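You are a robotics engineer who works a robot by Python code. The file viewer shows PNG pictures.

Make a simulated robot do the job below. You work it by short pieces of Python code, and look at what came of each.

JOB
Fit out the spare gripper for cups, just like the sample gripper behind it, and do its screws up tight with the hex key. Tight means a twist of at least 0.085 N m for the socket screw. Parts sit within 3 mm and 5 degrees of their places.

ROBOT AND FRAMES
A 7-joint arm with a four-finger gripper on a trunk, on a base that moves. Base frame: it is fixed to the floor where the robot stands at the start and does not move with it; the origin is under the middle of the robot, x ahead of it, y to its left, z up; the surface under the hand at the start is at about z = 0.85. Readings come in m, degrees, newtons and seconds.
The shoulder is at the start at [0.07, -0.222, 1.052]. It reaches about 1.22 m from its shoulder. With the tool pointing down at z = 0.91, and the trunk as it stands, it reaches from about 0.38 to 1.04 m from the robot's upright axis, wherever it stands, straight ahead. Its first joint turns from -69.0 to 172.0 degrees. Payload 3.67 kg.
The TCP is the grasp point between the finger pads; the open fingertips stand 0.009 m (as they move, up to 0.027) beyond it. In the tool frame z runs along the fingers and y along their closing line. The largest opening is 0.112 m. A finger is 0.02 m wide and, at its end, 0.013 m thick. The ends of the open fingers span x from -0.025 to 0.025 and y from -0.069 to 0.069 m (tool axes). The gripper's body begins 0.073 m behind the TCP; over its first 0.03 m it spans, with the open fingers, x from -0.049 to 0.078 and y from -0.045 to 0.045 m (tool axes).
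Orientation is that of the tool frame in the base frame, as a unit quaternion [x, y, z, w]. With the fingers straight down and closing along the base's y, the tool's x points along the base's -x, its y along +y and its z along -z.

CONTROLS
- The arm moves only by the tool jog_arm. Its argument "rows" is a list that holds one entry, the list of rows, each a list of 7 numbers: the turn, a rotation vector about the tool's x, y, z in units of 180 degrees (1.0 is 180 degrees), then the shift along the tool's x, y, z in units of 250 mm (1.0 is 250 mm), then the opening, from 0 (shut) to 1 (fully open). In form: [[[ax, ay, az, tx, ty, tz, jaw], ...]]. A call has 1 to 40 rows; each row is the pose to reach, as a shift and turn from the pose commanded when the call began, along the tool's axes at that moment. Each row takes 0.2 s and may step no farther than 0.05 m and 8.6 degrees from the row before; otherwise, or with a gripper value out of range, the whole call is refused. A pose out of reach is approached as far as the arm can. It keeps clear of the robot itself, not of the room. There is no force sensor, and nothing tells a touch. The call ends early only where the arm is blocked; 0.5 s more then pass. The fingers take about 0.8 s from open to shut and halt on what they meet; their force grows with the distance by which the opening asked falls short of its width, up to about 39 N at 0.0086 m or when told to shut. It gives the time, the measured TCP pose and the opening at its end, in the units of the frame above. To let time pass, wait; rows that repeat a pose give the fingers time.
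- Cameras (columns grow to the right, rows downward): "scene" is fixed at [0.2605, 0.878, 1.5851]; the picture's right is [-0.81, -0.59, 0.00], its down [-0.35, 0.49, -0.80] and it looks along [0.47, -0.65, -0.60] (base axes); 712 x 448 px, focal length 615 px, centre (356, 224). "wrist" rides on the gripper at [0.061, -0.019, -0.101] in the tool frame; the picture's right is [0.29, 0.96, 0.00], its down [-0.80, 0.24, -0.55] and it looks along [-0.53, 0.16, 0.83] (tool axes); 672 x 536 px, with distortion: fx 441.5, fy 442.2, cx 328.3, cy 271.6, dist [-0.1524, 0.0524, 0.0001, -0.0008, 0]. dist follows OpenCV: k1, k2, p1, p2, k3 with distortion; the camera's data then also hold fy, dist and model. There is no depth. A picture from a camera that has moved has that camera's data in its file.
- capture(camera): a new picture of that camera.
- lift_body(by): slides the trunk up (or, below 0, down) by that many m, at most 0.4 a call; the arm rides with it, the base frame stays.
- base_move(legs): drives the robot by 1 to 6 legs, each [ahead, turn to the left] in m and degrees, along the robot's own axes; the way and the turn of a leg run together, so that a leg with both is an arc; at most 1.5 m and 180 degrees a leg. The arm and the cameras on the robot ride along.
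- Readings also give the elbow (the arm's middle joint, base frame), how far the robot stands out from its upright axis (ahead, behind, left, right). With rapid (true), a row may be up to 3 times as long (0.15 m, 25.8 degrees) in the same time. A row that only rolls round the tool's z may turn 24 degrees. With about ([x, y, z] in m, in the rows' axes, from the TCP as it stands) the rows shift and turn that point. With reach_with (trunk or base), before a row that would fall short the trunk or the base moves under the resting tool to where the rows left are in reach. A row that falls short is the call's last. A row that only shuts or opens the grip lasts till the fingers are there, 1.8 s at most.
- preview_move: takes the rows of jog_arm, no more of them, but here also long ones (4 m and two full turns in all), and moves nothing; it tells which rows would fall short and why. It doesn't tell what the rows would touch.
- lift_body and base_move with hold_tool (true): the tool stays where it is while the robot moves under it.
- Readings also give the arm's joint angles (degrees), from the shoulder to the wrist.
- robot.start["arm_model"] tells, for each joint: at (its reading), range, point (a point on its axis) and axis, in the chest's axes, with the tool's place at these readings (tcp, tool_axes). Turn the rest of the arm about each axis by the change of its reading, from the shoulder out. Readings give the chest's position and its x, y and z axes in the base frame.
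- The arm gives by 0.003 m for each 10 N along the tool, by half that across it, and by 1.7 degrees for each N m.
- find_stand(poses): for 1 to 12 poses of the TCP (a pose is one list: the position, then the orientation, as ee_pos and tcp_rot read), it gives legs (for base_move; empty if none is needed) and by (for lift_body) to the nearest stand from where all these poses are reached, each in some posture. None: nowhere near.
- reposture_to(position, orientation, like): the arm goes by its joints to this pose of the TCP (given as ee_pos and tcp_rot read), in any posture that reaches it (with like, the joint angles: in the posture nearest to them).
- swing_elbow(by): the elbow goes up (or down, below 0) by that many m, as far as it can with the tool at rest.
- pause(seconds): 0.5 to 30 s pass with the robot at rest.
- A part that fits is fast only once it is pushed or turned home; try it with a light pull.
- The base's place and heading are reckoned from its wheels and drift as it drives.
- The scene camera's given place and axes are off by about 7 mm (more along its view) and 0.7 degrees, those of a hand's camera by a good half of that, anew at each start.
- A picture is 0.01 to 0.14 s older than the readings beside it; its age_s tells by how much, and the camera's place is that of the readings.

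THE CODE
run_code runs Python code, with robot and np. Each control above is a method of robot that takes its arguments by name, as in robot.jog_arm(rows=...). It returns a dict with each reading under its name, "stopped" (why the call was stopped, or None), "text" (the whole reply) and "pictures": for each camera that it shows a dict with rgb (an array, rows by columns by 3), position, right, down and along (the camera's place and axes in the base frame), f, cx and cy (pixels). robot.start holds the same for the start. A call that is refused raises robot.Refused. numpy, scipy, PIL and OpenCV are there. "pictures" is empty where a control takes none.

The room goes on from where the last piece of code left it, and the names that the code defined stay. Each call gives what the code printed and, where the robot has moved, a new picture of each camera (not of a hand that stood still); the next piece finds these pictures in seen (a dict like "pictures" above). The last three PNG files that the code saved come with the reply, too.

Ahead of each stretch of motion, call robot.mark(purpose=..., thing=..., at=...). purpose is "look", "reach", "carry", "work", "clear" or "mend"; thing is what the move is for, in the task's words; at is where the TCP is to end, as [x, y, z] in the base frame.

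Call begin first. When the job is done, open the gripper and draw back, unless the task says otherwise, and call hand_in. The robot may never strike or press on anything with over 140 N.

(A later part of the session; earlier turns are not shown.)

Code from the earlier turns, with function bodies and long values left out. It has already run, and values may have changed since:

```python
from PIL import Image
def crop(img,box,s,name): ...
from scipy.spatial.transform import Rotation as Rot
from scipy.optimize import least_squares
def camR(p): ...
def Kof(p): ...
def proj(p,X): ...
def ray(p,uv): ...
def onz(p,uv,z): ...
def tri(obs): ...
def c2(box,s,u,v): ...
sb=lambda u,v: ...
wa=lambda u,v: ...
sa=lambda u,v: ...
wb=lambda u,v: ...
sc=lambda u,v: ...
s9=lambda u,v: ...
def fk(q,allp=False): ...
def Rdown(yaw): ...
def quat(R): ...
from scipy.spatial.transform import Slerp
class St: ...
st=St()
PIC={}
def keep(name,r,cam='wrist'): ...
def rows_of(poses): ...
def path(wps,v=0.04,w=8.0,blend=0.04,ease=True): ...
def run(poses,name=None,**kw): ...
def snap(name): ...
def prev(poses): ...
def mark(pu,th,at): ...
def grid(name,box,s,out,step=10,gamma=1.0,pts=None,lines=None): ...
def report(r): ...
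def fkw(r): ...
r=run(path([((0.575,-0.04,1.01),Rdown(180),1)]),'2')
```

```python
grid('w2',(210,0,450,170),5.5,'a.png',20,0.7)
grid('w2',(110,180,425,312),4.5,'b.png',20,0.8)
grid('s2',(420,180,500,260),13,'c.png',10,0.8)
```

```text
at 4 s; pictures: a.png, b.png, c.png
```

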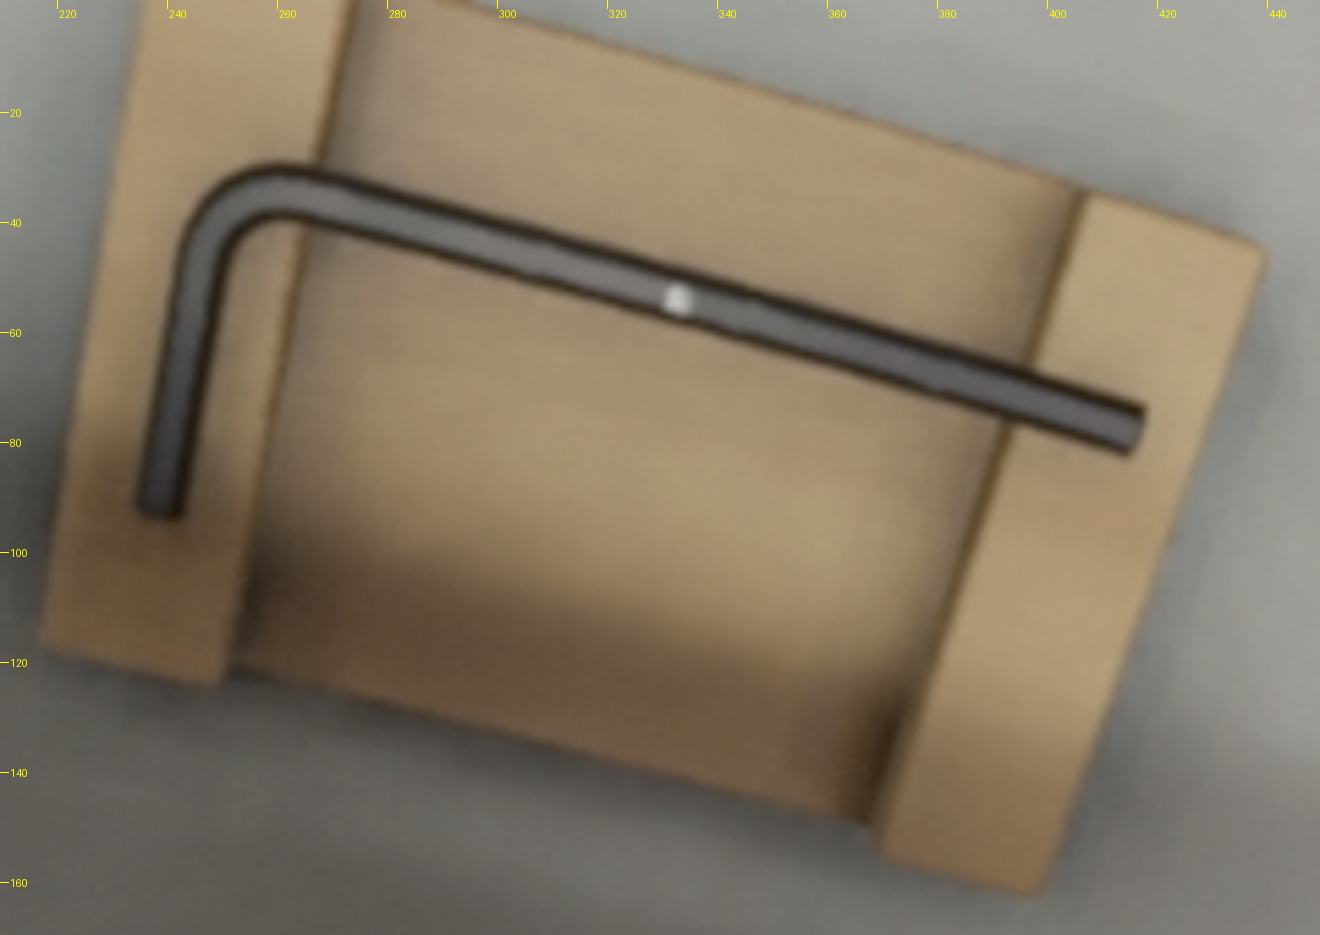

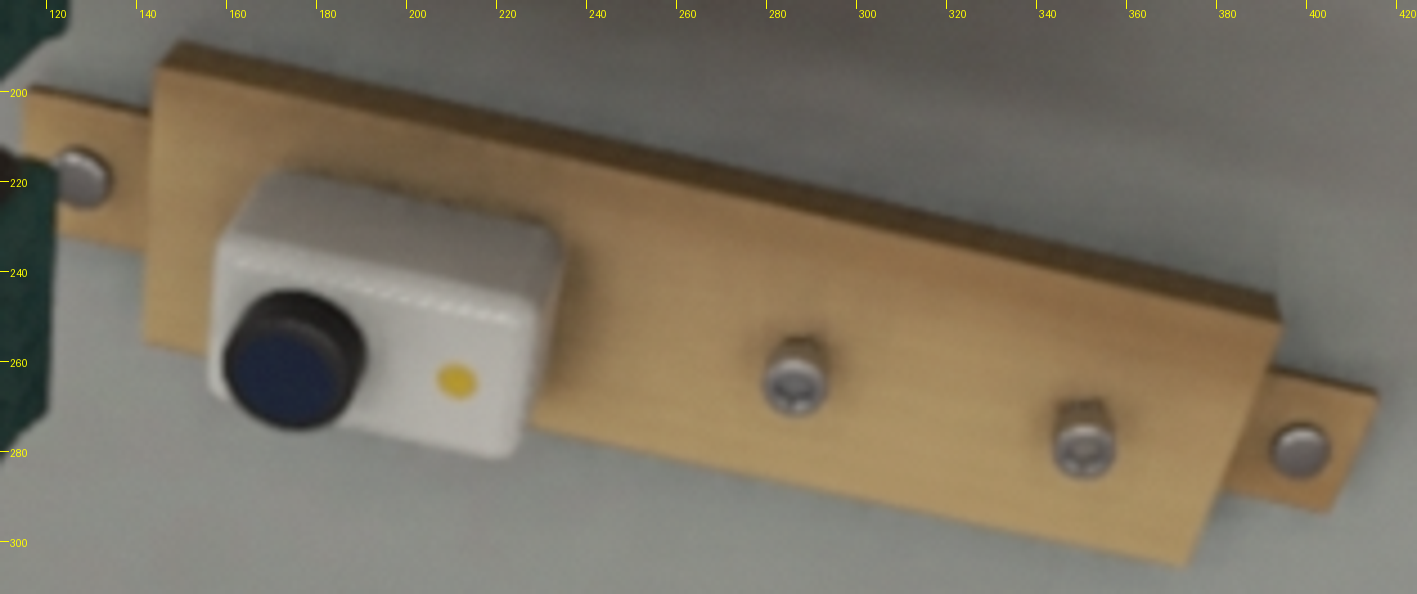

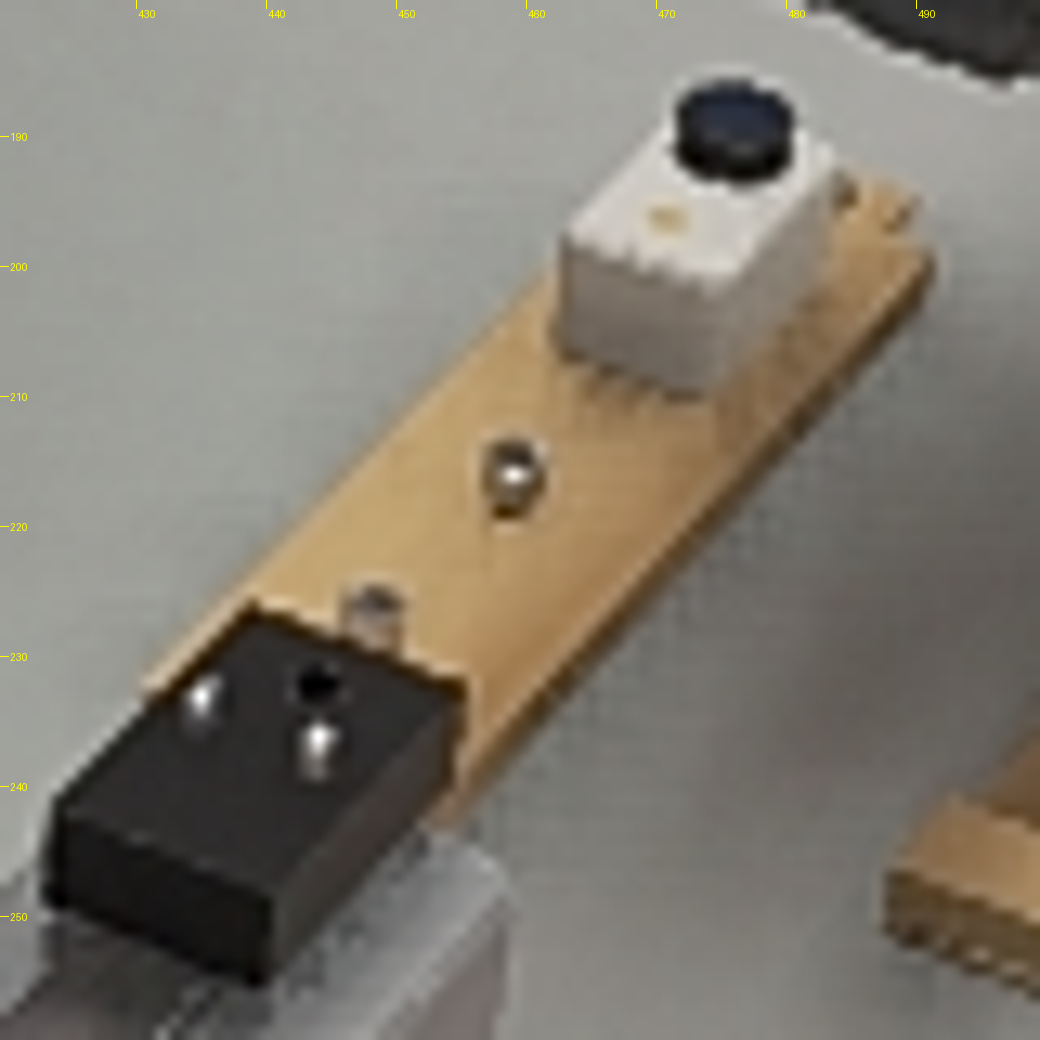

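```python
grid('w2',(0,100,170,350),4.5,'a.png',20,0.6)
grid('w2',(430,215,672,470),4.5,'b.png',20,0.6)
grid('w2',(540,135,672,300),6,'c.png',20,0.7)
```

```text
at 4 s; pictures: a.png, b.png, c.png
```

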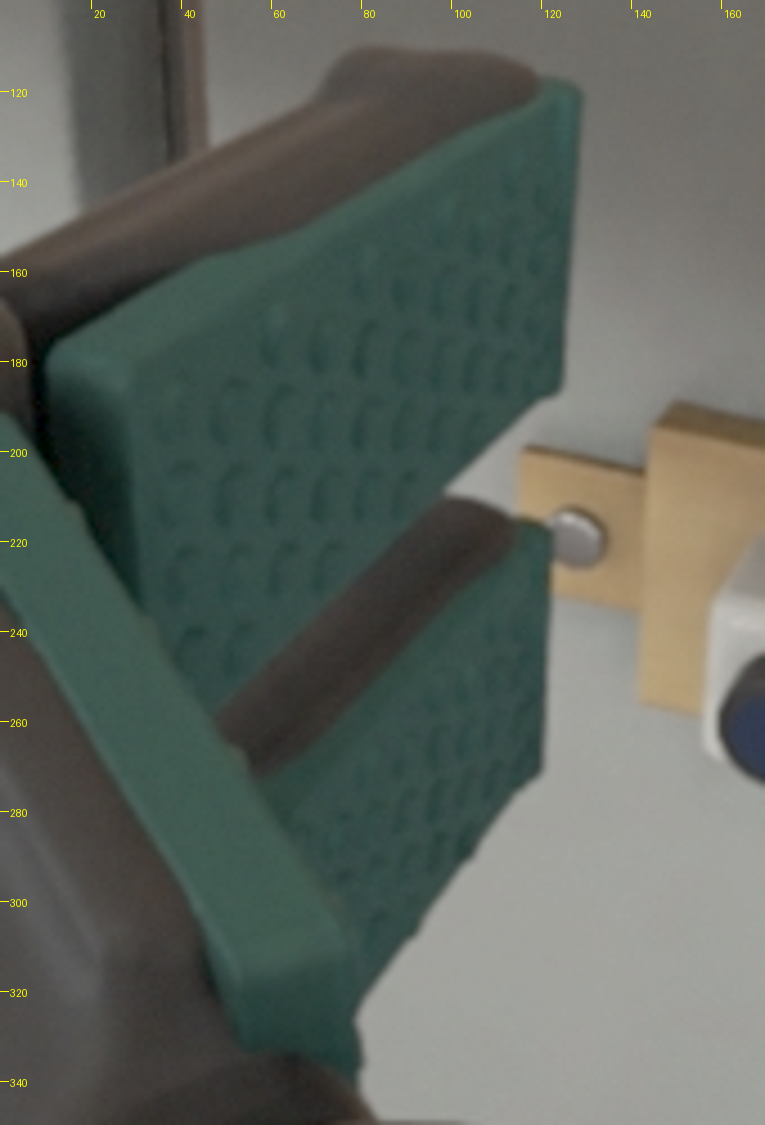

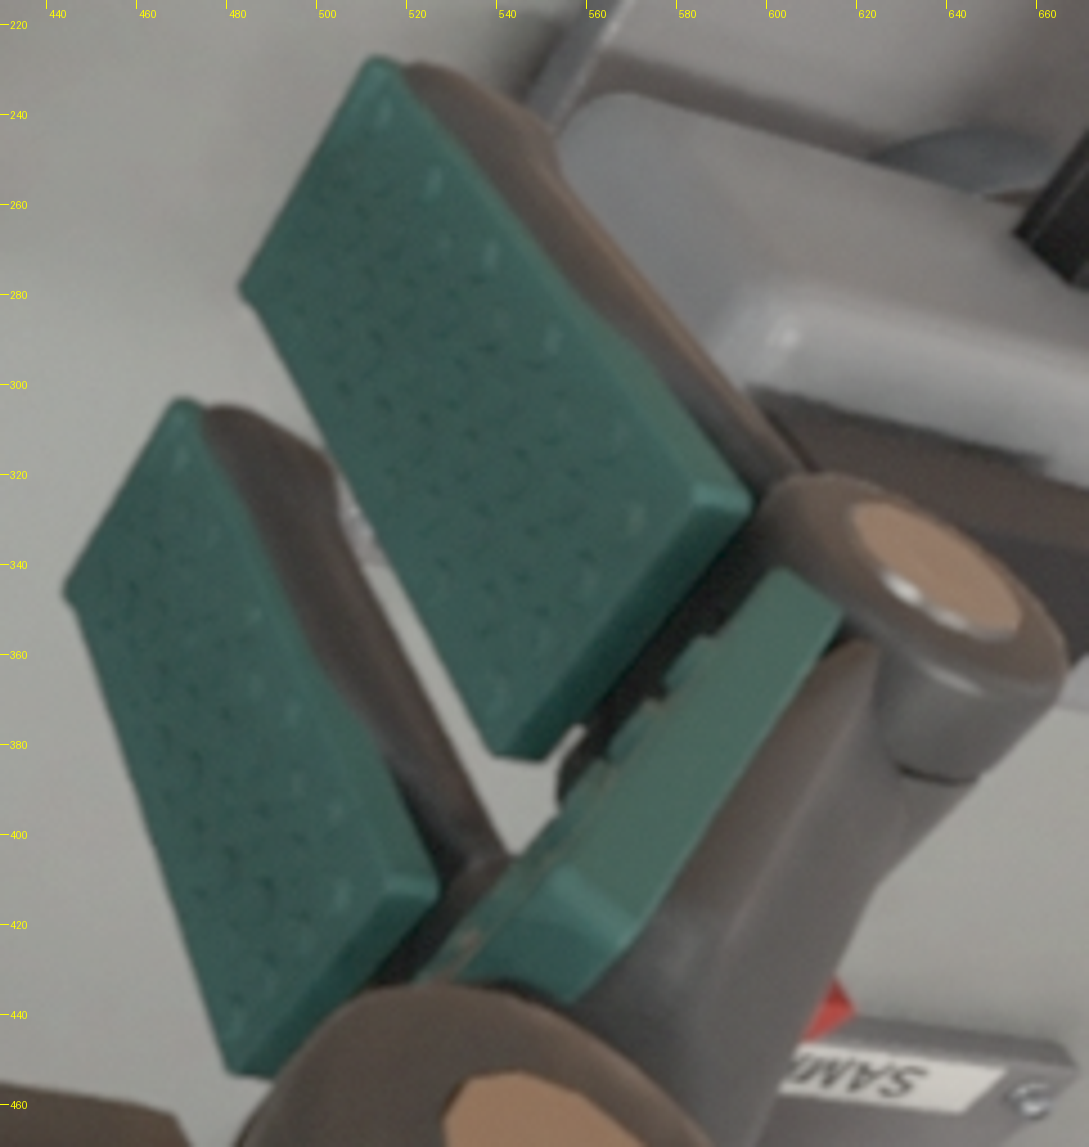

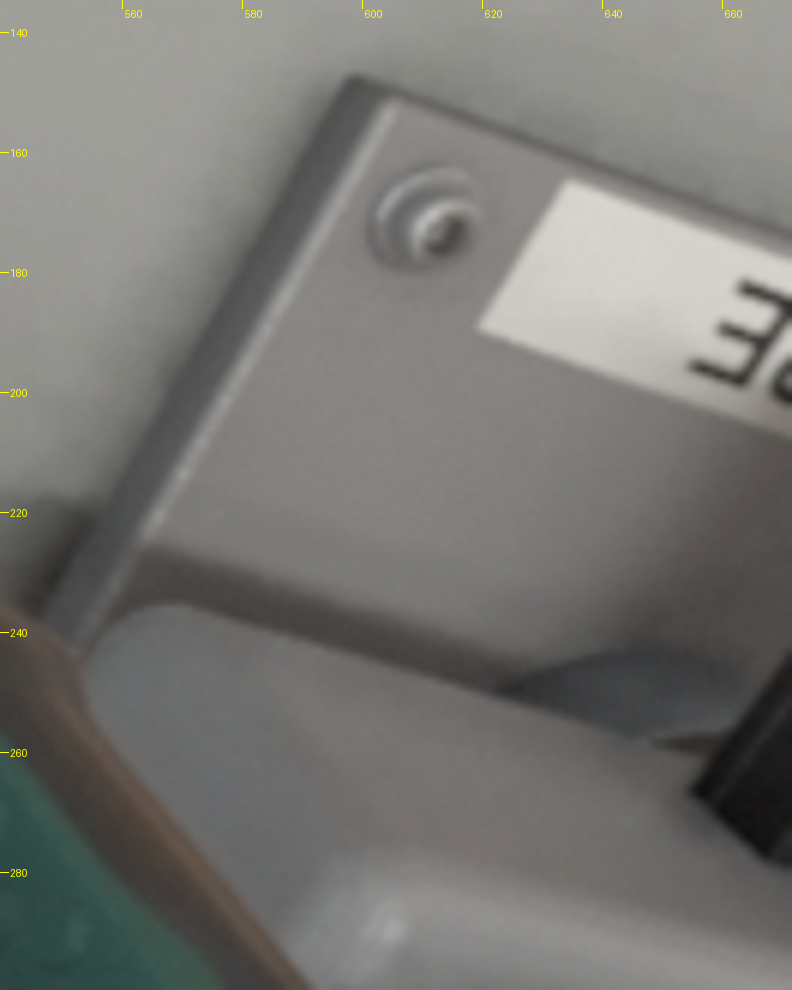

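```python
OBS={}  # point -> {pic:uv}
def add(pic,box,s,d):
    for k,(u,v) in d.items(): OBS.setdefault(k,{})[pic]=np.array(c2(box,s,u,v))
add('w1',(205,80),4.5,dict(boltR=(366,122),boltL=(1119,329),labR0=(457,88),labR1=(435,191),labL0=(1063,256),labL1=(1027,350),
 skR0=(601,267),skL0=(947,358),skL1=(867,583),skR1=(539,499),tzR0=(675,356),tzL0=(834,402),tzL1=(782,469),tzR1=(682,444),
 holeR=(125,721),holeL=(1167,956),pinR0=(238,714),pinR1=(218,810),pinL0=(1103,912),pinL1=(1061,995),carRi1=(377,868),carRo1=(39,795)))
add('w0',(100,100),4.5,dict(boltR=(211,128),boltL=(777,263),labR0=(275,106),labR1=(266,181),labL0=(729,211),labL1=(717,281),
 skR0=(322,243),skL0=(575,292),skL1=(548,456),skR1=(306,404),tzR0=(381,302),tzL0=(497,321),tzL1=(470,375),tzR1=(396,362),holeL=(727,721),pinL0=(656,687),pinL1=(645,749),carRi1=(165,657)))
add('w0',(180,280),4.5,dict(SlabR0=(274,246),SlabR1=(268,291),SlabL0=(619,314),SlabL1=(610,356),SboltR=(226,261),SboltL=(654,346),Sled=(452,535),Slens=(376,537),f1h=(948,153),f1a=(953,198),f1b=(998,174),f2h=(1025,538),f2a=(987,563),f2b=(1027,570)))
add('w2',(540,135),6,dict(boltR=(440,231),labR0=(565,179),labR1=(477,327)))
add('w2',(430,215),4.5,dict(SlabL0=(1006,1071),SlabL1=(964,1113),SboltL=(1032,1102)))
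add('w2',(210,0),5.5,dict(kdot=(678,299),ktip=(1137,431),kshort=(158,518),restA=(1267,249),restB=(1042,897),restC=(880,855),restD=(1088,192),restE=(38,648)))
add('w1',(0,0),5,dict(kdot=(164,134),ktip=(492,205),restA=(556,69),restB=(544,546),restC=(424,523),restD=(428,42),nailL=(726,1046),tabL0=(789,993),tabL1=(782,1108),stripL1=(650,1159),stripL0=(662,914)))
add('w2',(110,180),4.5,dict(nailL=(1300,452),tabL0=(1378,397),tabL1=(1330,514),stripL1=(1184,568),stripL0=(1281,325),stripR0=(159,69),led=(457,381),lens=(283,376),scrR=(795,390),scrL=(1084,454)))
add('s0',(340,170),5,dict(boltL=(461,886),boltR=(663,627),labL0=(503,877),labL1=(457,854),labR0=(665,668),labR1=(621,650),skL0=(532,695),skR0=(615,590),skR1=(508,548),skL1=(422,645),holeL=(257,592),pinL0=(311,560),pinL1=(263,540)))
add('s0',(160,170),6,dict(SboltL=(495,932),SboltR=(827,643),Sled=(555,575),Slens=(610,510),SlabL0=(553,917),SlabL1=(503,890),SlabR0=(816,686),SlabR1=(769,663)))
add('s0',(90,310),6,dict(f1h=(1020,437),f1a=(950,427),f1b=(959,478),f2h=(296,372),f2a=(284,320),f2b=(229,359)))
add('s0',(420,180),13,dict(led=(667,218),lens=(735,119),scrR=(513,460),scrL=(374,602),holeR=(318,684),pinR0=(319,738),pinR1=(202,694),stripR0=(932,254)))
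add('s0',(480,210),14,dict(kdot=(652,399),restA=(622,704),restB=(113,518),restE=(456,101),restC=(186,436),restD=(675,614),kshort=(545,158),ktip=(508,588)))
# tool-fixed observations: pad tip corners, open
TOBS=[(c2((0,100),4.5,*a),b) for a,b in [((581,86),(1,-1,'o')),((563,394),(1,-1,'i')),((551,523),(-1,-1,'i')),((544,773),(-1,-1,'o'))]]+[(c2((430,215),4.5,*a),b) for a,b in [((371,52),(1,1,'o')),((236,289),(1,1,'i')),((176,395),(-1,1,'i')),((61,592),(-1,1,'o'))]]
Rm0=PIC['w0']['tR'].T@camR(PIC['w0']); tm0=np.array([0.061,-0.019,-0.101])
Rm0=Rot.from_matrix([PIC[k]['cR'].T@camR(PIC[k]) for k in('w0','w1','w2')]).mean().as_matrix()
CAL=dict(Rm=Rm0,tm=tm0,sR=camR(PIC['s0']),sp=PIC['s0']['position'].copy()); DP={}
def mk(p,pos,R):
    q={k:p[k] for k in('f','cx','cy','fy','dist','rgb') if k in p}; q.update(position=pos,right=R[:,0],down=R[:,1],along=R[:,2]); return q
def tpose(name,dp=None):
    p=PIC[name]; d=DP.get(name,np.zeros(6)) if dp is None else dp
    return p['cp']+d[:3],Rot.from_rotvec(d[3:]).as_matrix()@p['cR']
def cam(name,C=None,dp=None):
    C=C or CAL; p=PIC[name]
    if name[0]=='s': return mk(p,C['sp'],C['sR'])
    t,R=tpose(name,dp); return mk(p,t+R@C['tm'],R@C['Rm'])
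def toolcam(C=None,name='w0'):
    C=C or CAL; return mk(PIC[name],C['tm'],C['Rm'])
PT={}
def BA(verbose=True):
    names=[k for k,o in OBS.items() if len(o)>=2]; wp=sorted({p for k in names for p in OBS[k] if p[0]=='w'})
    X0=np.array([tri([(cam(p),uv) for p,uv in OBS[k].items()])[0] for k in names])
    s0R=camR(PIC['s0']);s0p=PIC['s0']['position']
    def un(x):
        C=dict(tm=tm0+x[:3],Rm=Rot.from_rotvec(x[3:6]).as_matrix()@Rm0,sp=s0p+x[6:9],sR=Rot.from_rotvec(x[9:12]).as_matrix()@s0R)
        return C,x[12:16],x[16:16+6*len(wp)].reshape(-1,6),x[16+6*len(wp):].reshape(-1,3)
    by={}
    for i,k in enumerate(names):
        for p,uv in OBS[k].items(): by.setdefault(p,[]).append((i,uv))
    def res(x):
        C,g,D,X=un(x); out=[x[:3]/.004,x[3:6]/.007,x[6:9]/.007,x[9:12]/.012,g/np.array([.0007,.0007,.0005,.0007]),(D/np.array([.0005]*3+[.002]*3)).ravel()]
        for p,l in by.items():
            c=cam(p,C,D[wp.index(p)] if p in wp else None); out.append(((proj(c,X[[i for i,_ in l]])-np.array([u for _,u in l]))/.4).ravel())
        T=np.array([[a*((.025+g[0]) if c=='o' else (.005+g[1])),b*(.056+g[2]),.009+g[3]] for _,(a,b,c) in TOBS])
        out.append(((proj(toolcam(C),T)-np.array([u for u,_ in TOBS]))/1.0).ravel())
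        return np.concatenate(out)
    x0=np.r_[np.zeros(16+6*len(wp)),X0.ravel()]
    s=least_squares(res,x0,loss='soft_l1',f_scale=2,x_scale=1e-3); C,g,D,X=un(s.x); CAL.update(C)
    for p,d in zip(wp,D): DP[p]=d
    PT.update(dict(zip(names,X)))
    print('mount',C['tm'],np.degrees(s.x[3:6]),'scene',s.x[6:9],np.degrees(s.x[9:12]),'g',g,'rms',np.sqrt(np.mean(s.fun**2)),'tool res',s.fun[-16:].round(1))
    for p,d in zip(wp,D): print(p,(d[:3]*1e3).round(2),np.degrees(d[3:]).round(2))
    if verbose:
        for k in names: print(k,PT[k],{p:tuple((proj(cam(p),PT[k])[0]-uv).round(1).tolist()) for p,uv in OBS[k].items()})
BA()
```

```text
mount [ 0.0658 -0.0143 -0.1051] [-0.1093  0.227   0.148 ] scene [-0.0019 -0.0092 -0.0092] [-0.1314 -0.0124  0.3844] g [-0.0001 -0.0002 -0.0001  0.    ] rms 0.5836980775260562 tool res [ 0.2 -0.2 -0.6  0.   0.5  0.7 -0.3 -0.2  0.3 -0.2 -0.   0.4 -0.  -0.1 -0.1 -0.6]
w0 [0.03 0.1  0.19] [-0.01 -0.07  0.03]
w1 [-0.13 -0.01 -0.24] [-0.01  0.08 -0.01]
w2 [ 0.11 -0.05  0.08] [ 0.05 -0.01 -0.05]
boltR [0.5457 0.1483 0.8615] {'w1': (0.1, -0.2), 'w0': (-0.2, 0.9), 'w2': (0.1, -0.3), 's0': (-0.2, 0.1)}
boltL [0.5417 0.2862 0.8614] {'w1': (-0.1, -0.2), 'w0': (0.2, 0.3), 's0': (0.0, -0.1)}
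labR0 [0.5367 0.1618 0.858 ] {'w1': (0.1, -0.1), 'w0': (-0.2, -0.0), 'w2': (-0.1, 0.2), 's0': (0.2, 0.2)}
labR1 [0.5546 0.1624 0.8582] {'w1': (-0.3, -0.3), 'w0': (0.5, -0.6), 'w2': (0.0, 0.3), 's0': (-0.8, -0.6)}
labL0 [0.5334 0.2722 0.8579] {'w1': (-0.2, 0.1), 'w0': (0.3, 0.3), 's0': (0.7, 0.1)}
labL1 [0.5512 0.2729 0.8579] {'w1': (0.0, -0.3), 'w0': (0.1, 0.1), 's0': (-0.3, -0.2)}
skR0 [0.5465 0.1891 0.9072] {'w1': (0.2, 0.6), 'w0': (-0.7, -0.6), 's0': (0.1, 0.6)}
skL0 [0.5443 0.2452 0.9062] {'w1': (0.2, -0.0), 'w0': (-0.6, 0.5), 's0': (0.3, 1.0)}
skL1 [0.5836 0.2465 0.9078] {'w1': (0.1, -0.1), 'w0': (-0.2, 0.1), 's0': (-0.2, 0.0)}
skR1 [0.5854 0.1905 0.9072] {'w1': (-0.0, 0.2), 'w0': (0.1, -0.6), 's0': (-0.3, -0.3)}
tzR0 [0.5566 0.2041 0.9068] {'w1': (0.0, 0.3), 'w0': (-0.0, -0.5)}
tzL0 [0.5559 0.2303 0.9067] {'w1': (-0.0, -0.6), 'w0': (0.0, 1.1)}
tzL1 [0.5691 0.2263 0.9072] {'w1': (0.0, -0.1), 'w0': (0.0, 0.2)}
tzR1 [0.5697 0.2095 0.9078] {'w1': (0.0, 0.2), 'w0': (-0.0, -0.3)}
holeR [0.6151 0.1371 0.9558] {'w1': (0.0, -0.0), 's0': (-0.0, -0.0)}
holeL [0.6104 0.3009 0.9563] {'w1': (-0.1, 0.0), 'w0': (0.2, 0.0), 's0': (0.2, -0.0)}
pinR0 [0.6064 0.1527 0.9609] {'w1': (-0.0, 0.0), 's0': (0.0, 0.0)}
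pinR1 [0.6231 0.1531 0.9605] {'w1': (0.0, -0.0), 's0': (-0.0, -0.0)}
pinL0 [0.6026 0.2845 0.9615] {'w1': (-0.1, 0.1), 'w0': (0.3, -0.2), 's0': (0.0, -0.2)}
pinL1 [0.6191 0.2851 0.9611] {'w1': (-0.1, 0.1), 'w0': (0.3, -0.1), 's0': (0.1, -0.2)}
carRi1 [0.6294 0.1781 0.9558] {'w1': (0.0, -0.0), 'w0': (-0.0, 0.0)}
SlabR0 [0.8046 0.2987 0.8566] {'w0': (-0.1, 0.1), 's0': (0.1, 0.2)}
SlabR1 [0.8215 0.3002 0.8585] {'w0': (0.1, -0.2), 's0': (-0.1, -0.3)}
SlabL0 [0.8007 0.4099 0.8578] {'w0': (-0.0, 0.4), 'w2': (-0.0, -0.1), 's0': (0.2, 0.2)}
SlabL1 [0.8182 0.4114 0.8583] {'w0': (-0.3, -0.1), 'w2': (0.1, 0.2), 's0': (-0.1, 0.3)}
SboltR [0.812  0.2852 0.8598] {'w0': (0.0, -0.0), 's0': (-0.0, -0.0)}
SboltL [0.8083 0.4239 0.8598] {'w0': (0.1, -0.1), 'w2': (-0.0, 0.0), 's0': (0.0, -0.1)}
Sled [0.8298 0.3683 0.9342] {'w0': (-0.0, 0.1), 's0': (0.0, 0.1)}
Slens [0.8297 0.3461 0.941 ] {'w0': (-0.1, 0.3), 's0': (0.2, 0.4)}
f1h [0.7107 0.4878 0.855 ] {'w0': (0.0, -0.1), 's0': (-0.0, -0.1)}
f1a [0.7266 0.4957 0.8552] {'w0': (0.1, -0.2), 's0': (-0.1, -0.2)}
f1b [0.7139 0.5055 0.8553] {'w0': (0.0, -0.1), 's0': (-0.1, -0.1)}
f2h [0.8674 0.579  0.8555] {'w0': (0.0, -0.1), 's0': (-0.0, -0.1)}
f2a [0.8828 0.5706 0.8562] {'w0': (0.1, -0.2), 's0': (-0.1, -0.1)}
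f2b [0.8834 0.5864 0.8559] {'w0': (-0.0, 0.0), 's0': (0.0, 0.0)}
kdot [ 0.5348 -0.0428  0.8675] {'w2': (-0.0, -0.1), 'w1': (0.1, -0.0), 's0': (-0.2, -0.4)}
ktip [0.5335 0.0042 0.8652] {'w2': (0.1, 0.0), 'w1': (-0.2, -0.0), 's0': (-0.2, 0.3)}
kshort [ 0.5692 -0.0865  0.8651] {'w2': (0.0, -0.0), 's0': (-0.1, -0.0)}
restA [0.5137 0.0109 0.8613] {'w2': (-0.0, -0.2), 'w1': (0.1, 0.2), 's0': (0.0, -0.2)}
restB [0.5832 0.0135 0.8605] {'w2': (-0.2, 0.2), 'w1': (0.4, -0.2), 's0': (0.5, -0.3)}
restC [ 0.5834 -0.0053  0.8622] {'w2': (-0.1, 0.3), 'w1': (0.2, -0.6), 's0': (-0.2, -0.3)}
restD [ 0.5144 -0.0077  0.8618] {'w2': (0.1, 0.1), 'w1': (-0.2, 0.0), 's0': (0.2, 0.5)}
restE [ 0.5865 -0.0966  0.8614] {'w2': (0.0, -0.0), 's0': (-0.0, -0.0)}
nailL [0.6676 0.0473 0.8533] {'w1': (0.0, -0.1), 'w2': (-0.0, 0.0)}
tabL0 [0.656  0.0567 0.8501] {'w1': (-0.0, 0.1), 'w2': (0.0, -0.0)}
tabL1 [0.6792 0.0577 0.8508] {'w1': (-0.1, 0.2), 'w2': (0.0, -0.2)}
stripL1 [0.6925 0.0361 0.8568] {'w1': (0.0, -0.1), 'w2': (-0.0, 0.1)}
stripL0 [0.6446 0.0349 0.8556] {'w1': (-0.1, 0.7), 'w2': (0.1, -0.5)}
stripR0 [ 0.6494 -0.1347  0.8563] {'w2': (-0.0, 0.0), 's0': (0.0, 0.0)}
led [ 0.6714 -0.0816  0.8832] {'w2': (-0.0, 0.1), 's0': (0.1, 0.2)}
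lens [ 0.673  -0.1043  0.8893] {'w2': (0.0, -0.1), 's0': (-0.1, -0.2)}
scrR [ 0.6706 -0.0343  0.866 ] {'w2': (0.0, -0.0), 's0': (-0.0, -0.0)}
scrL [0.669  0.0104 0.8669] {'w2': (-0.0, 0.1), 's0': (0.1, 0.1)}
at 4 s; pictures: none, as the robot has not moved
```

```python
c=cam('w2')
for uv in [(215,245),(538,305),(510,462),(207,395)]: print(onz(c,c2((110,180),4.5,*uv),0.881))
for uv in [(275,170),(560,228)]: print('bottom',onz(c,c2((110,180),4.5,*uv),0.857))
def boxlines(cx,cy,yaw,hx,hy,z0,z1):
    R=Rot.from_euler('z',yaw,degrees=True).as_matrix()
    P=[np.array([cx,cy,z])+R@np.array([a*hx,b*hy,0]) for z in(z0,z1) for a,b in[(-1,-1),(1,-1),(1,1),(-1,1)]]
    E=[(0,1),(1,2),(2,3),(3,0),(4,5),(5,6),(6,7),(7,4),(0,4),(1,5),(2,6),(3,7)]
    return [np.linspace(P[a],P[b],8) for a,b in E]
L=boxlines(0.6127,0.219,1.65,0.024,0.091,0.875,0.94)
grid('w1',(205,80,495,320),4,'a.png',20,0.7,lines=[proj(cam('w1'),l) for l in L])
grid('s2',(340,215,490,365),7,'b.png',20,0.7,lines=[proj(cam('s2'),l) for l in L])
L=boxlines(0.672,-0.0945,1.65,0.014,0.023,0.857,0.883)
grid('w2',(140,200,260,300),8,'c.png',20,0.8,lines=[proj(cam('w2'),l) for l in L])
```

```text
[ 0.6604 -0.1175  0.881 ]
[ 0.6574 -0.0728  0.881 ]
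[ 0.6846 -0.0723  0.881 ]
[ 0.6855 -0.1167  0.881 ]
bottom [ 0.6607 -0.1162  0.857 ]
bottom [ 0.6586 -0.0737  0.857 ]
at 4 s; pictures: a.png, b.png, c.png
```

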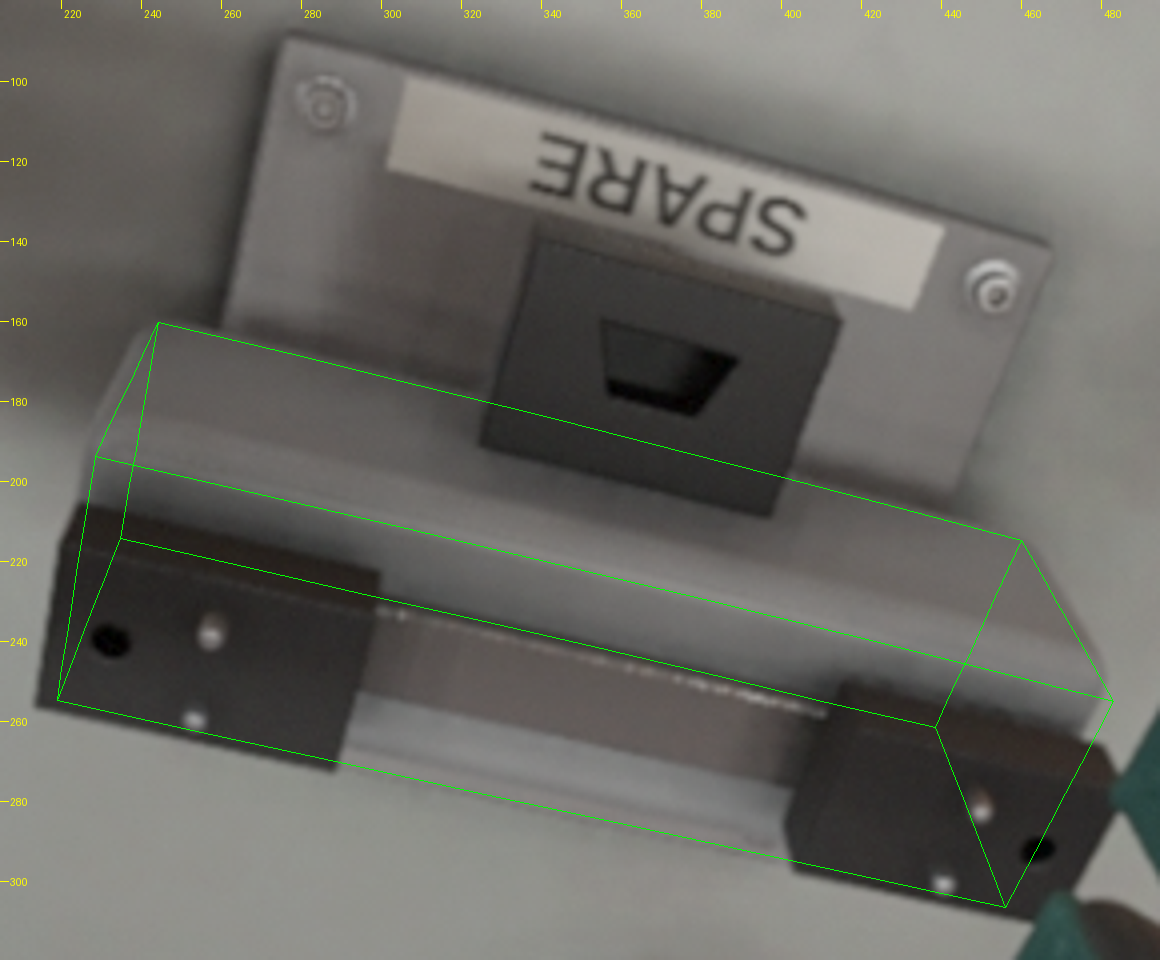

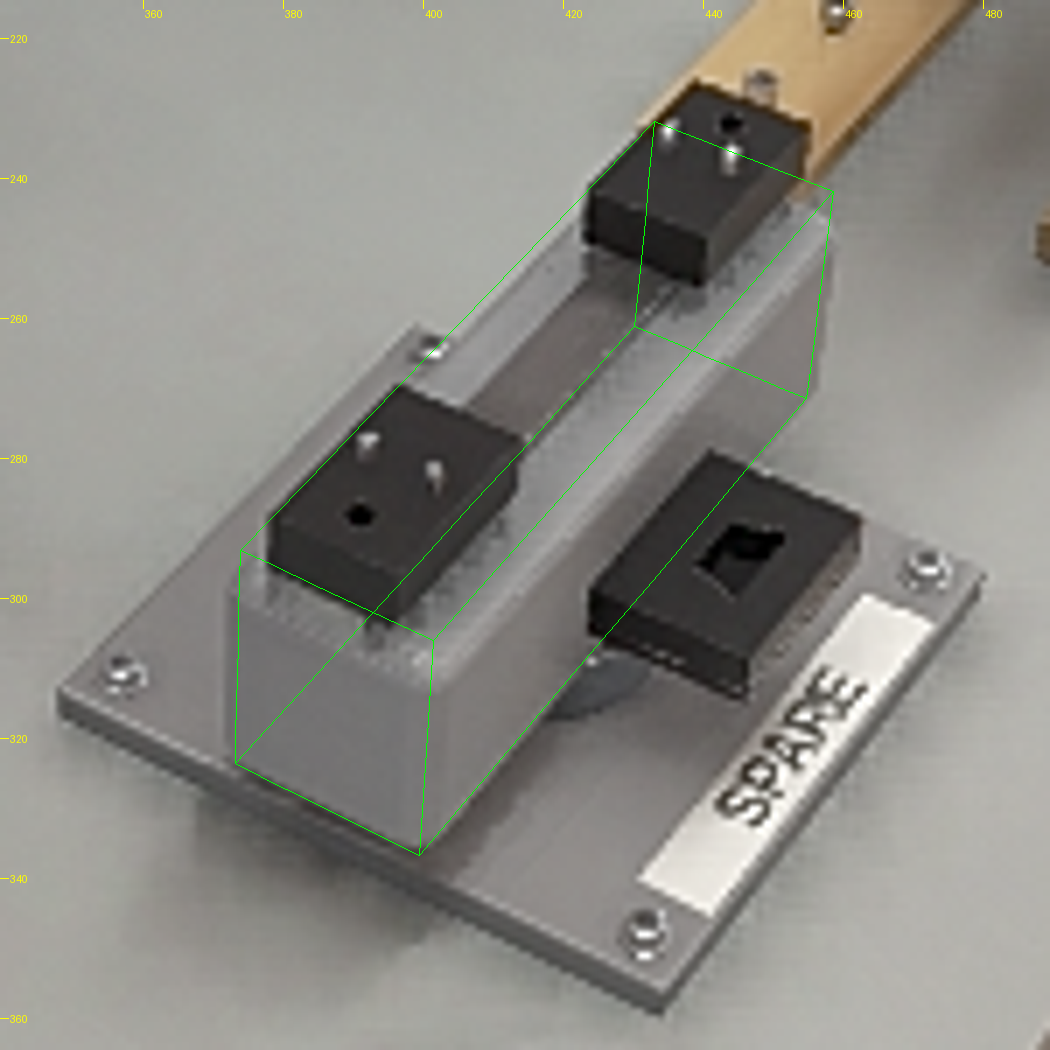

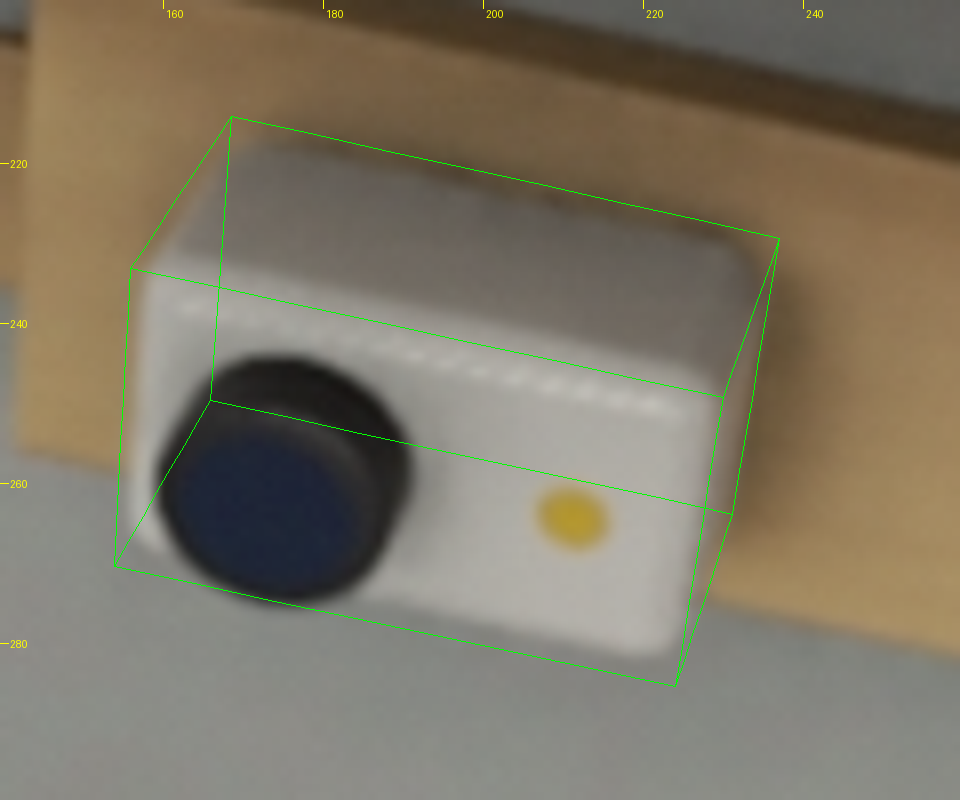

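```python
YAW=1.65
Rg=Rdown(180+YAW)
box=np.array([0.672,-0.0945,0.87]); tp=box+0.013*Rg[:,0]
r=run(path([((tp[0]-0.01,tp[1]+0.005,0.965),Rg,0.6),((tp[0],tp[1],0.925),Rg,0.56)]),'3')
grid('w3',(160,60,520,400),3,'a.png',20,0.8)
```

```text
t 5.6 stop None cmd [ 0.659  -0.0949  0.925 ] ee-cmd [-0.  -0.7 -1.4] fk-cmd [-0.5 -2.1  0.1] rot [0.11 0.   0.07] fkrot [ 0.11 -0.1   0.07] gap 0.0634 q [102.3, 41.8, 85.5, 113.8, 99.8, 89.6, -110.1] chest [-0.0004, -0.0007, 1.0577] [320.0, -60.0]
at 6 s; pictures: scene, wrist, a.png
```

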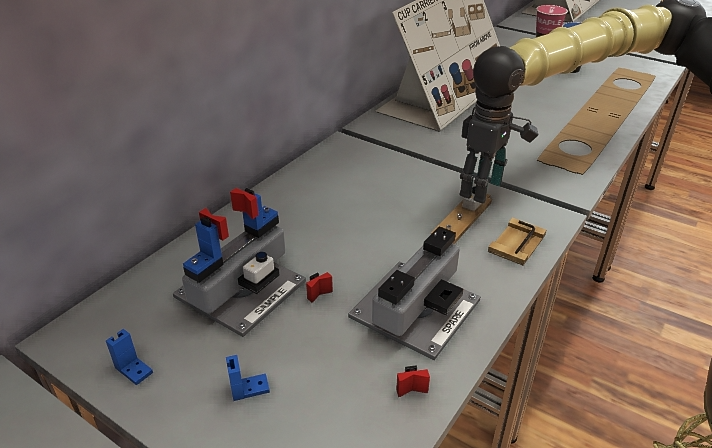

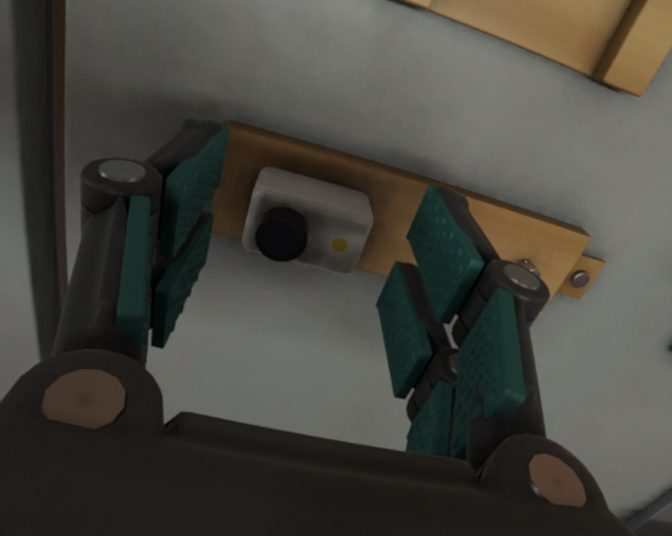

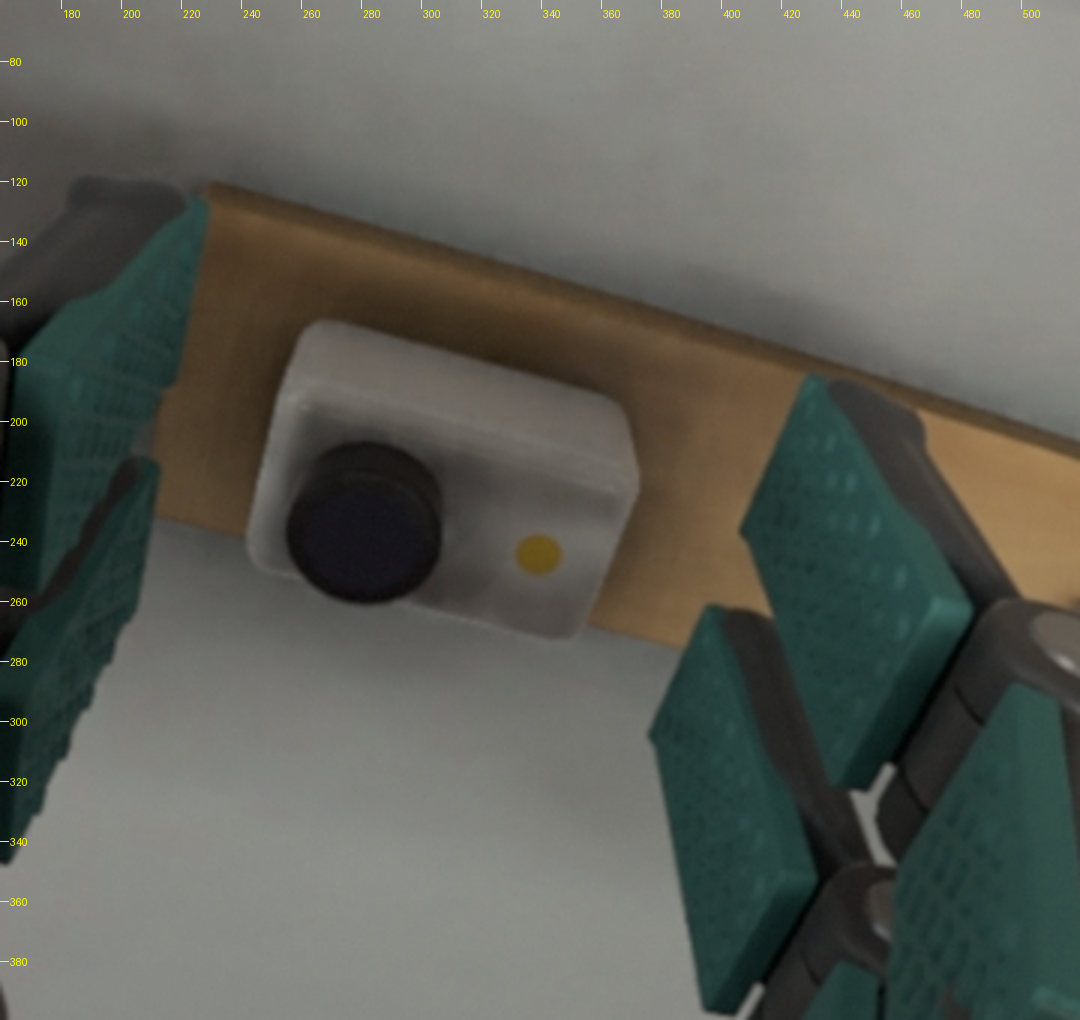

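```python
from scipy import ndimage as ndi
def blob(name,uv,r,fn,thr=0.5):
    img=PIC[name]['rgb'].astype(float); u,v=int(round(uv[0])),int(round(uv[1])); a=fn(img[v-r:v+r+1,u-r:u+r+1])
    edge=np.r_[a[0],a[-1],a[:,0],a[:,-1]]; bg=np.median(edge); pk=np.percentile(a[r-1:r+2,r-1:r+2],50)
    w=np.clip(((a-bg)/(pk-bg)-thr)/0.4+.5,0,1); lab,n=ndi.label(w>0); w=w*(lab==lab[r,r])
    y,x=ndi.center_of_mass(w); return np.array([u-r+x,v-r+y])
yel=lambda a:(a[...,0]+a[...,1]-2*a[...,2])/(a.sum(-1)+20)
dark=lambda a:-a.mean(-1)
OBS['led']['w3']=blob('w3',(339,244),12,yel); OBS['led']['w2']=blob('w2',(211,264),8,yel); print(OBS['led'])
add('w3',(160,60),3,dict(lens=(363,543)))
grid('w3',(540,0,672,320),4,'a.png',20,0.7,pts=[proj(cam('w3'),PT[k])[0] for k in('nailL','tabL0','tabL1','stripL0','restB','restC')])
def tipfit(name,pts,sym=True):
    tc=toolcam()
    f=lambda x:np.concatenate([proj(tc,[a*(.025 if c=='o' else .0048),x[0]+b*x[1],x[2]])[0]-uv for uv,(a,b,c) in pts])
    s=least_squares(f,[0,.03,.02]); return s.x,s.fun.round(1)
B=lambda u,v:np.array(c2((160,60),3,u,v))
print(tipfit('w3',[(B(210,200),(1,-1,'o')),(B(177,385),(1,-1,'i')),(B(159,461),(-1,-1,'i')),(B(137,613),(-1,-1,'o')),(B(808,373),(1,1,'o')),(B(738,532),(1,1,'i')),(B(707,603),(-1,1,'i')),(B(647,737),(-1,1,'o'))]))
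```

```text
{'w2': array([211.1528, 264.2971]), 's0': array([470.8462, 196.3077]), 'w3': array([339.0604, 244.475 ])}
(array([0.    , 0.0316, 0.024 ]), array([ 0. , -0.1, -0.5, -0.4,  0.8,  0.7, -0.5,  0.3,  0.3, -0.6, -0.1,  0.3, -0.1, -0.1,  0. , -0.3]))
at 6 s; pictures: a.png
```

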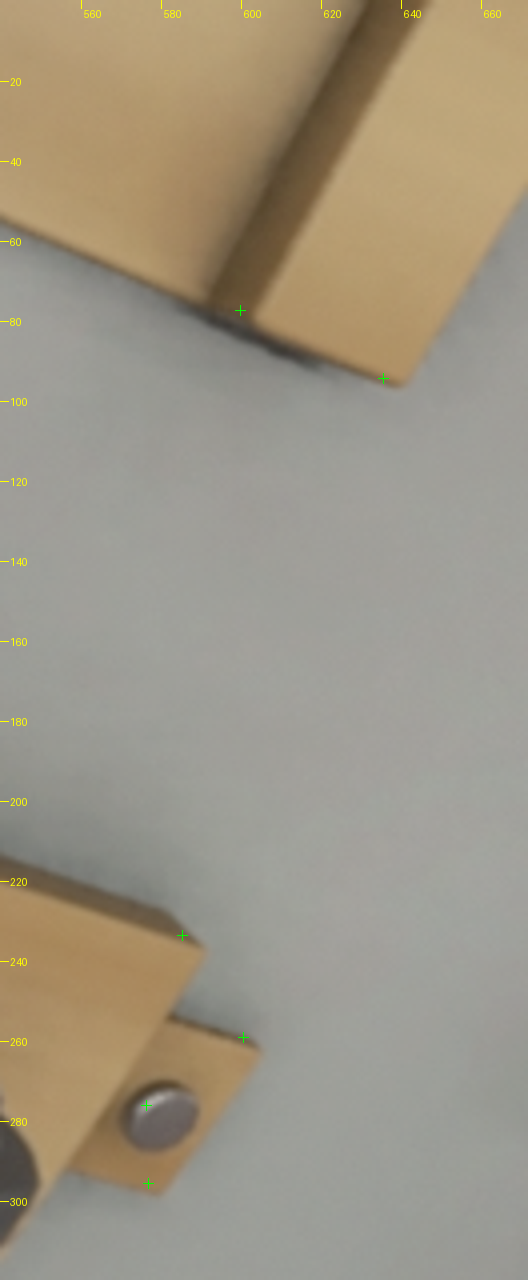

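```python
PIC['tmp']=dict(seen['wrist']); print(blob('tmp',(339,244),12,yel),seen['wrist']['position'],PIC['w3']['position'])
PIC['tmp']=robot.capture(camera='wrist')['pictures']['wrist']; print(blob('tmp',(339,244),12,yel),PIC['tmp']['position'])
del PIC['tmp']
def setfk(name,r): PIC[name]['cmdp']=PIC[name]['cp']; PIC[name]['cp'],PIC[name]['cR']=fkw(r)
setfk('w0',robot.start); setfk('w3',st.last)
setfk('w1',{'joint angles':PIC['w1']['q'],'chest position':[0.0002,0.0003,1.0523],'chest axes':[[1.0,0.0002,-0.0002],[-0.0002,1.0,0.0001],[0.0002,-0.0001,1.0]]})
PIC['w2']['cp']=PIC['w2']['cp']+np.array([0.2,0,1.6])*1e-3; PIC['w2']['cR']=Rot.from_rotvec([0.18,-0.08,0],degrees=True).as_matrix()@PIC['w2']['cR']
_keep=keep
def keep(name,r,cam='wrist'):
    p=_keep(name,r,cam); setfk(name,r); return p
add('w3',(540,0),4,dict(nailL=(161,1119),tabL0=(263,1050),tabL1=(162,1198),stripL0=(206,950),restB=(405,387),restC=(254,321)))
BA()
```

```text
[339.028  244.4607] [ 0.5979 -0.1184  1.0239] [ 0.5979 -0.1184  1.0239]
[339.025  244.4485] [ 0.5979 -0.1184  1.0239]
mount [ 0.0661 -0.0135 -0.1052] [0.1696 0.1402 0.2579] scene [-0.0005 -0.0087 -0.0133] [-0.3312 -0.1998  0.2043] g [-0.0001 -0.0002 -0.0001  0.    ] rms 0.6072157372882958 tool res [-0.  -0.2 -0.5 -0.1  0.6  0.6 -0.  -0.4  0.3 -0.3 -0.1  0.6 -0.1  0.1 -0.1 -0.3]
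w0 [0.09 0.09 0.18] [ 0.02 -0.12  0.06]
w1 [-0.07 -0.04 -0.02] [-0.05  0.04  0.07]
w2 [-0.19 -0.26 -0.06] [ 0.02  0.01 -0.06]
w3 [ 0.18  0.24 -0.05] [-0.01  0.06 -0.09]
boltR [0.5462 0.1476 0.8631] {'w1': (0.1, -0.2), 'w0': (-0.2, 1.0), 'w2': (0.0, -0.3), 's0': (-0.2, 0.1)}
boltL [0.5427 0.2852 0.8625] {'w1': (-0.1, -0.2), 'w0': (0.1, 0.3), 's0': (0.0, -0.1)}
labR0 [0.5373 0.161  0.8595] {'w1': (0.2, -0.1), 'w0': (-0.2, 0.0), 'w2': (-0.1, 0.2), 's0': (0.2, 0.2)}
labR1 [0.5552 0.1616 0.8598] {'w1': (-0.3, -0.4), 'w0': (0.5, -0.6), 'w2': (0.0, 0.3), 's0': (-0.8, -0.6)}
labL0 [0.5344 0.2713 0.859 ] {'w1': (-0.2, 0.0), 'w0': (0.3, 0.3), 's0': (0.7, 0.1)}
labL1 [0.5522 0.2719 0.8591] {'w1': (0.0, -0.3), 'w0': (0.0, 0.1), 's0': (-0.3, -0.2)}
skR0 [0.5471 0.1884 0.9084] {'w1': (0.2, 0.6), 'w0': (-0.6, -0.6), 's0': (0.1, 0.6)}
skL0 [0.545  0.2444 0.9072] {'w1': (0.2, -0.0), 'w0': (-0.6, 0.5), 's0': (0.3, 1.0)}
skL1 [0.5843 0.2456 0.9089] {'w1': (0.1, -0.1), 'w0': (-0.2, 0.1), 's0': (-0.2, 0.0)}
skR1 [0.5859 0.1897 0.9086] {'w1': (-0.0, 0.2), 'w0': (0.1, -0.6), 's0': (-0.3, -0.3)}
tzR0 [0.5572 0.2034 0.908 ] {'w1': (0.0, 0.4), 'w0': (-0.0, -0.6)}
tzL0 [0.5566 0.2295 0.9078] {'w1': (-0.0, -0.6), 'w0': (0.0, 1.1)}
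tzL1 [0.5697 0.2254 0.9083] {'w1': (0.0, -0.1), 'w0': (0.0, 0.2)}
tzR1 [0.5703 0.2087 0.909 ] {'w1': (-0.0, 0.2), 'w0': (-0.0, -0.3)}
holeR [0.6153 0.1364 0.9572] {'w1': (0.0, -0.0), 's0': (-0.0, -0.0)}
holeL [0.611  0.2999 0.9573] {'w1': (-0.1, 0.0), 'w0': (0.2, 0.0), 's0': (0.1, -0.0)}
pinR0 [0.6066 0.152  0.9622] {'w1': (-0.0, 0.0), 's0': (0.0, 0.0)}
pinR1 [0.6232 0.1524 0.9619] {'w1': (0.0, -0.0), 's0': (-0.0, -0.0)}
pinL0 [0.6032 0.2836 0.9625] {'w1': (-0.1, 0.1), 'w0': (0.2, -0.2), 's0': (-0.0, -0.2)}
pinL1 [0.6197 0.2842 0.9621] {'w1': (-0.1, 0.1), 'w0': (0.3, -0.2), 's0': (0.0, -0.2)}
carRi1 [0.6298 0.1774 0.9571] {'w1': (0.0, -0.0), 'w0': (-0.0, 0.0)}
SlabR0 [0.8049 0.2968 0.8585] {'w0': (-0.1, 0.1), 's0': (0.1, 0.2)}
SlabR1 [0.8217 0.2983 0.8605] {'w0': (0.1, -0.2), 's0': (-0.1, -0.3)}
SlabL0 [0.8011 0.4078 0.8596] {'w0': (0.1, 0.4), 'w2': (-0.0, -0.1), 's0': (0.2, 0.2)}
SlabL1 [0.8185 0.4092 0.8602] {'w0': (-0.2, -0.1), 'w2': (0.0, 0.2), 's0': (-0.0, 0.3)}
SboltR [0.8122 0.2834 0.8619] {'w0': (0.0, -0.0), 's0': (-0.0, -0.0)}
SboltL [0.8087 0.4218 0.8616] {'w0': (0.2, -0.0), 'w2': (-0.1, 0.0), 's0': (0.1, -0.1)}
Sled [0.8299 0.3664 0.9359] {'w0': (-0.0, 0.1), 's0': (0.0, 0.1)}
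Slens [0.8298 0.3443 0.9428] {'w0': (-0.1, 0.3), 's0': (0.2, 0.4)}
f1h [0.7117 0.4857 0.8562] {'w0': (0.0, -0.1), 's0': (-0.0, -0.1)}
f1a [0.7276 0.4935 0.8563] {'w0': (0.1, -0.2), 's0': (-0.1, -0.2)}
f1b [0.715  0.5033 0.8564] {'w0': (0.0, -0.1), 's0': (-0.0, -0.1)}
f2h [0.8682 0.5761 0.8568] {'w0': (0.0, -0.1), 's0': (-0.0, -0.1)}
f2a [0.8835 0.5676 0.8576] {'w0': (0.1, -0.1), 's0': (-0.1, -0.1)}
f2b [0.8842 0.5835 0.8573] {'w0': (-0.0, 0.1), 's0': (0.0, 0.1)}
kdot [ 0.535  -0.0431  0.8693] {'w2': (-0.0, -0.2), 'w1': (0.1, 0.1), 's0': (-0.2, -0.3)}
ktip [0.5338 0.0038 0.8669] {'w2': (0.1, 0.0), 'w1': (-0.2, 0.0), 's0': (-0.2, 0.4)}
kshort [ 0.5692 -0.0868  0.8673] {'w2': (0.0, -0.0), 's0': (-0.1, -0.1)}
restA [0.514  0.0105 0.8629] {'w2': (-0.0, -0.2), 'w1': (0.1, 0.2), 's0': (0.0, -0.1)}
restB [0.5832 0.0129 0.8624] {'w2': (-0.2, -0.0), 'w1': (0.3, -0.4), 's0': (0.5, -0.3), 'w3': (0.0, 0.2)}
restC [ 0.5838 -0.0061  0.8633] {'w2': (-0.7, 0.0), 'w1': (0.3, -0.6), 's0': (-0.3, -0.1), 'w3': (0.2, 0.1)}
restD [ 0.5146 -0.008   0.8635] {'w2': (0.1, 0.1), 'w1': (-0.2, 0.1), 's0': (0.2, 0.6)}
restE [ 0.5864 -0.0969  0.8637] {'w2': (0.0, -0.0), 's0': (-0.1, -0.0)}
nailL [0.6678 0.0465 0.8554] {'w1': (0.1, 0.0), 'w2': (-0.1, 0.1), 'w3': (0.1, -0.1)}
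tabL0 [0.6558 0.0559 0.8527] {'w1': (-0.1, -0.0), 'w2': (0.2, -0.0), 'w3': (-0.1, 0.1)}
tabL1 [0.6795 0.0568 0.853 ] {'w1': (-0.0, 0.4), 'w2': (-0.1, 0.0), 'w3': (0.1, -0.2)}
stripL1 [0.6924 0.0352 0.8592] {'w1': (0.0, -0.1), 'w2': (-0.0, 0.1)}
stripL0 [0.6444 0.0342 0.8585] {'w1': (-0.4, 0.7), 'w2': (0.5, -0.3), 'w3': (-0.1, -0.1)}
stripR0 [ 0.649  -0.135   0.8591] {'w2': (-0.0, 0.0), 's0': (0.0, 0.0)}
led [ 0.6711 -0.0822  0.8855] {'w2': (-0.1, -0.2), 's0': (0.1, 0.2), 'w3': (0.1, 0.1)}
lens [ 0.6719 -0.1042  0.8931] {'w2': (0.4, 0.2), 's0': (0.1, -0.4), 'w3': (-0.2, -0.2)}
scrR [ 0.6704 -0.035   0.8685] {'w2': (0.0, -0.0), 's0': (-0.0, -0.1)}
scrL [0.6689 0.0097 0.8692] {'w2': (-0.0, 0.0), 's0': (0.1, 0.1)}
at 6 s; pictures: none, as the robot has not moved
```

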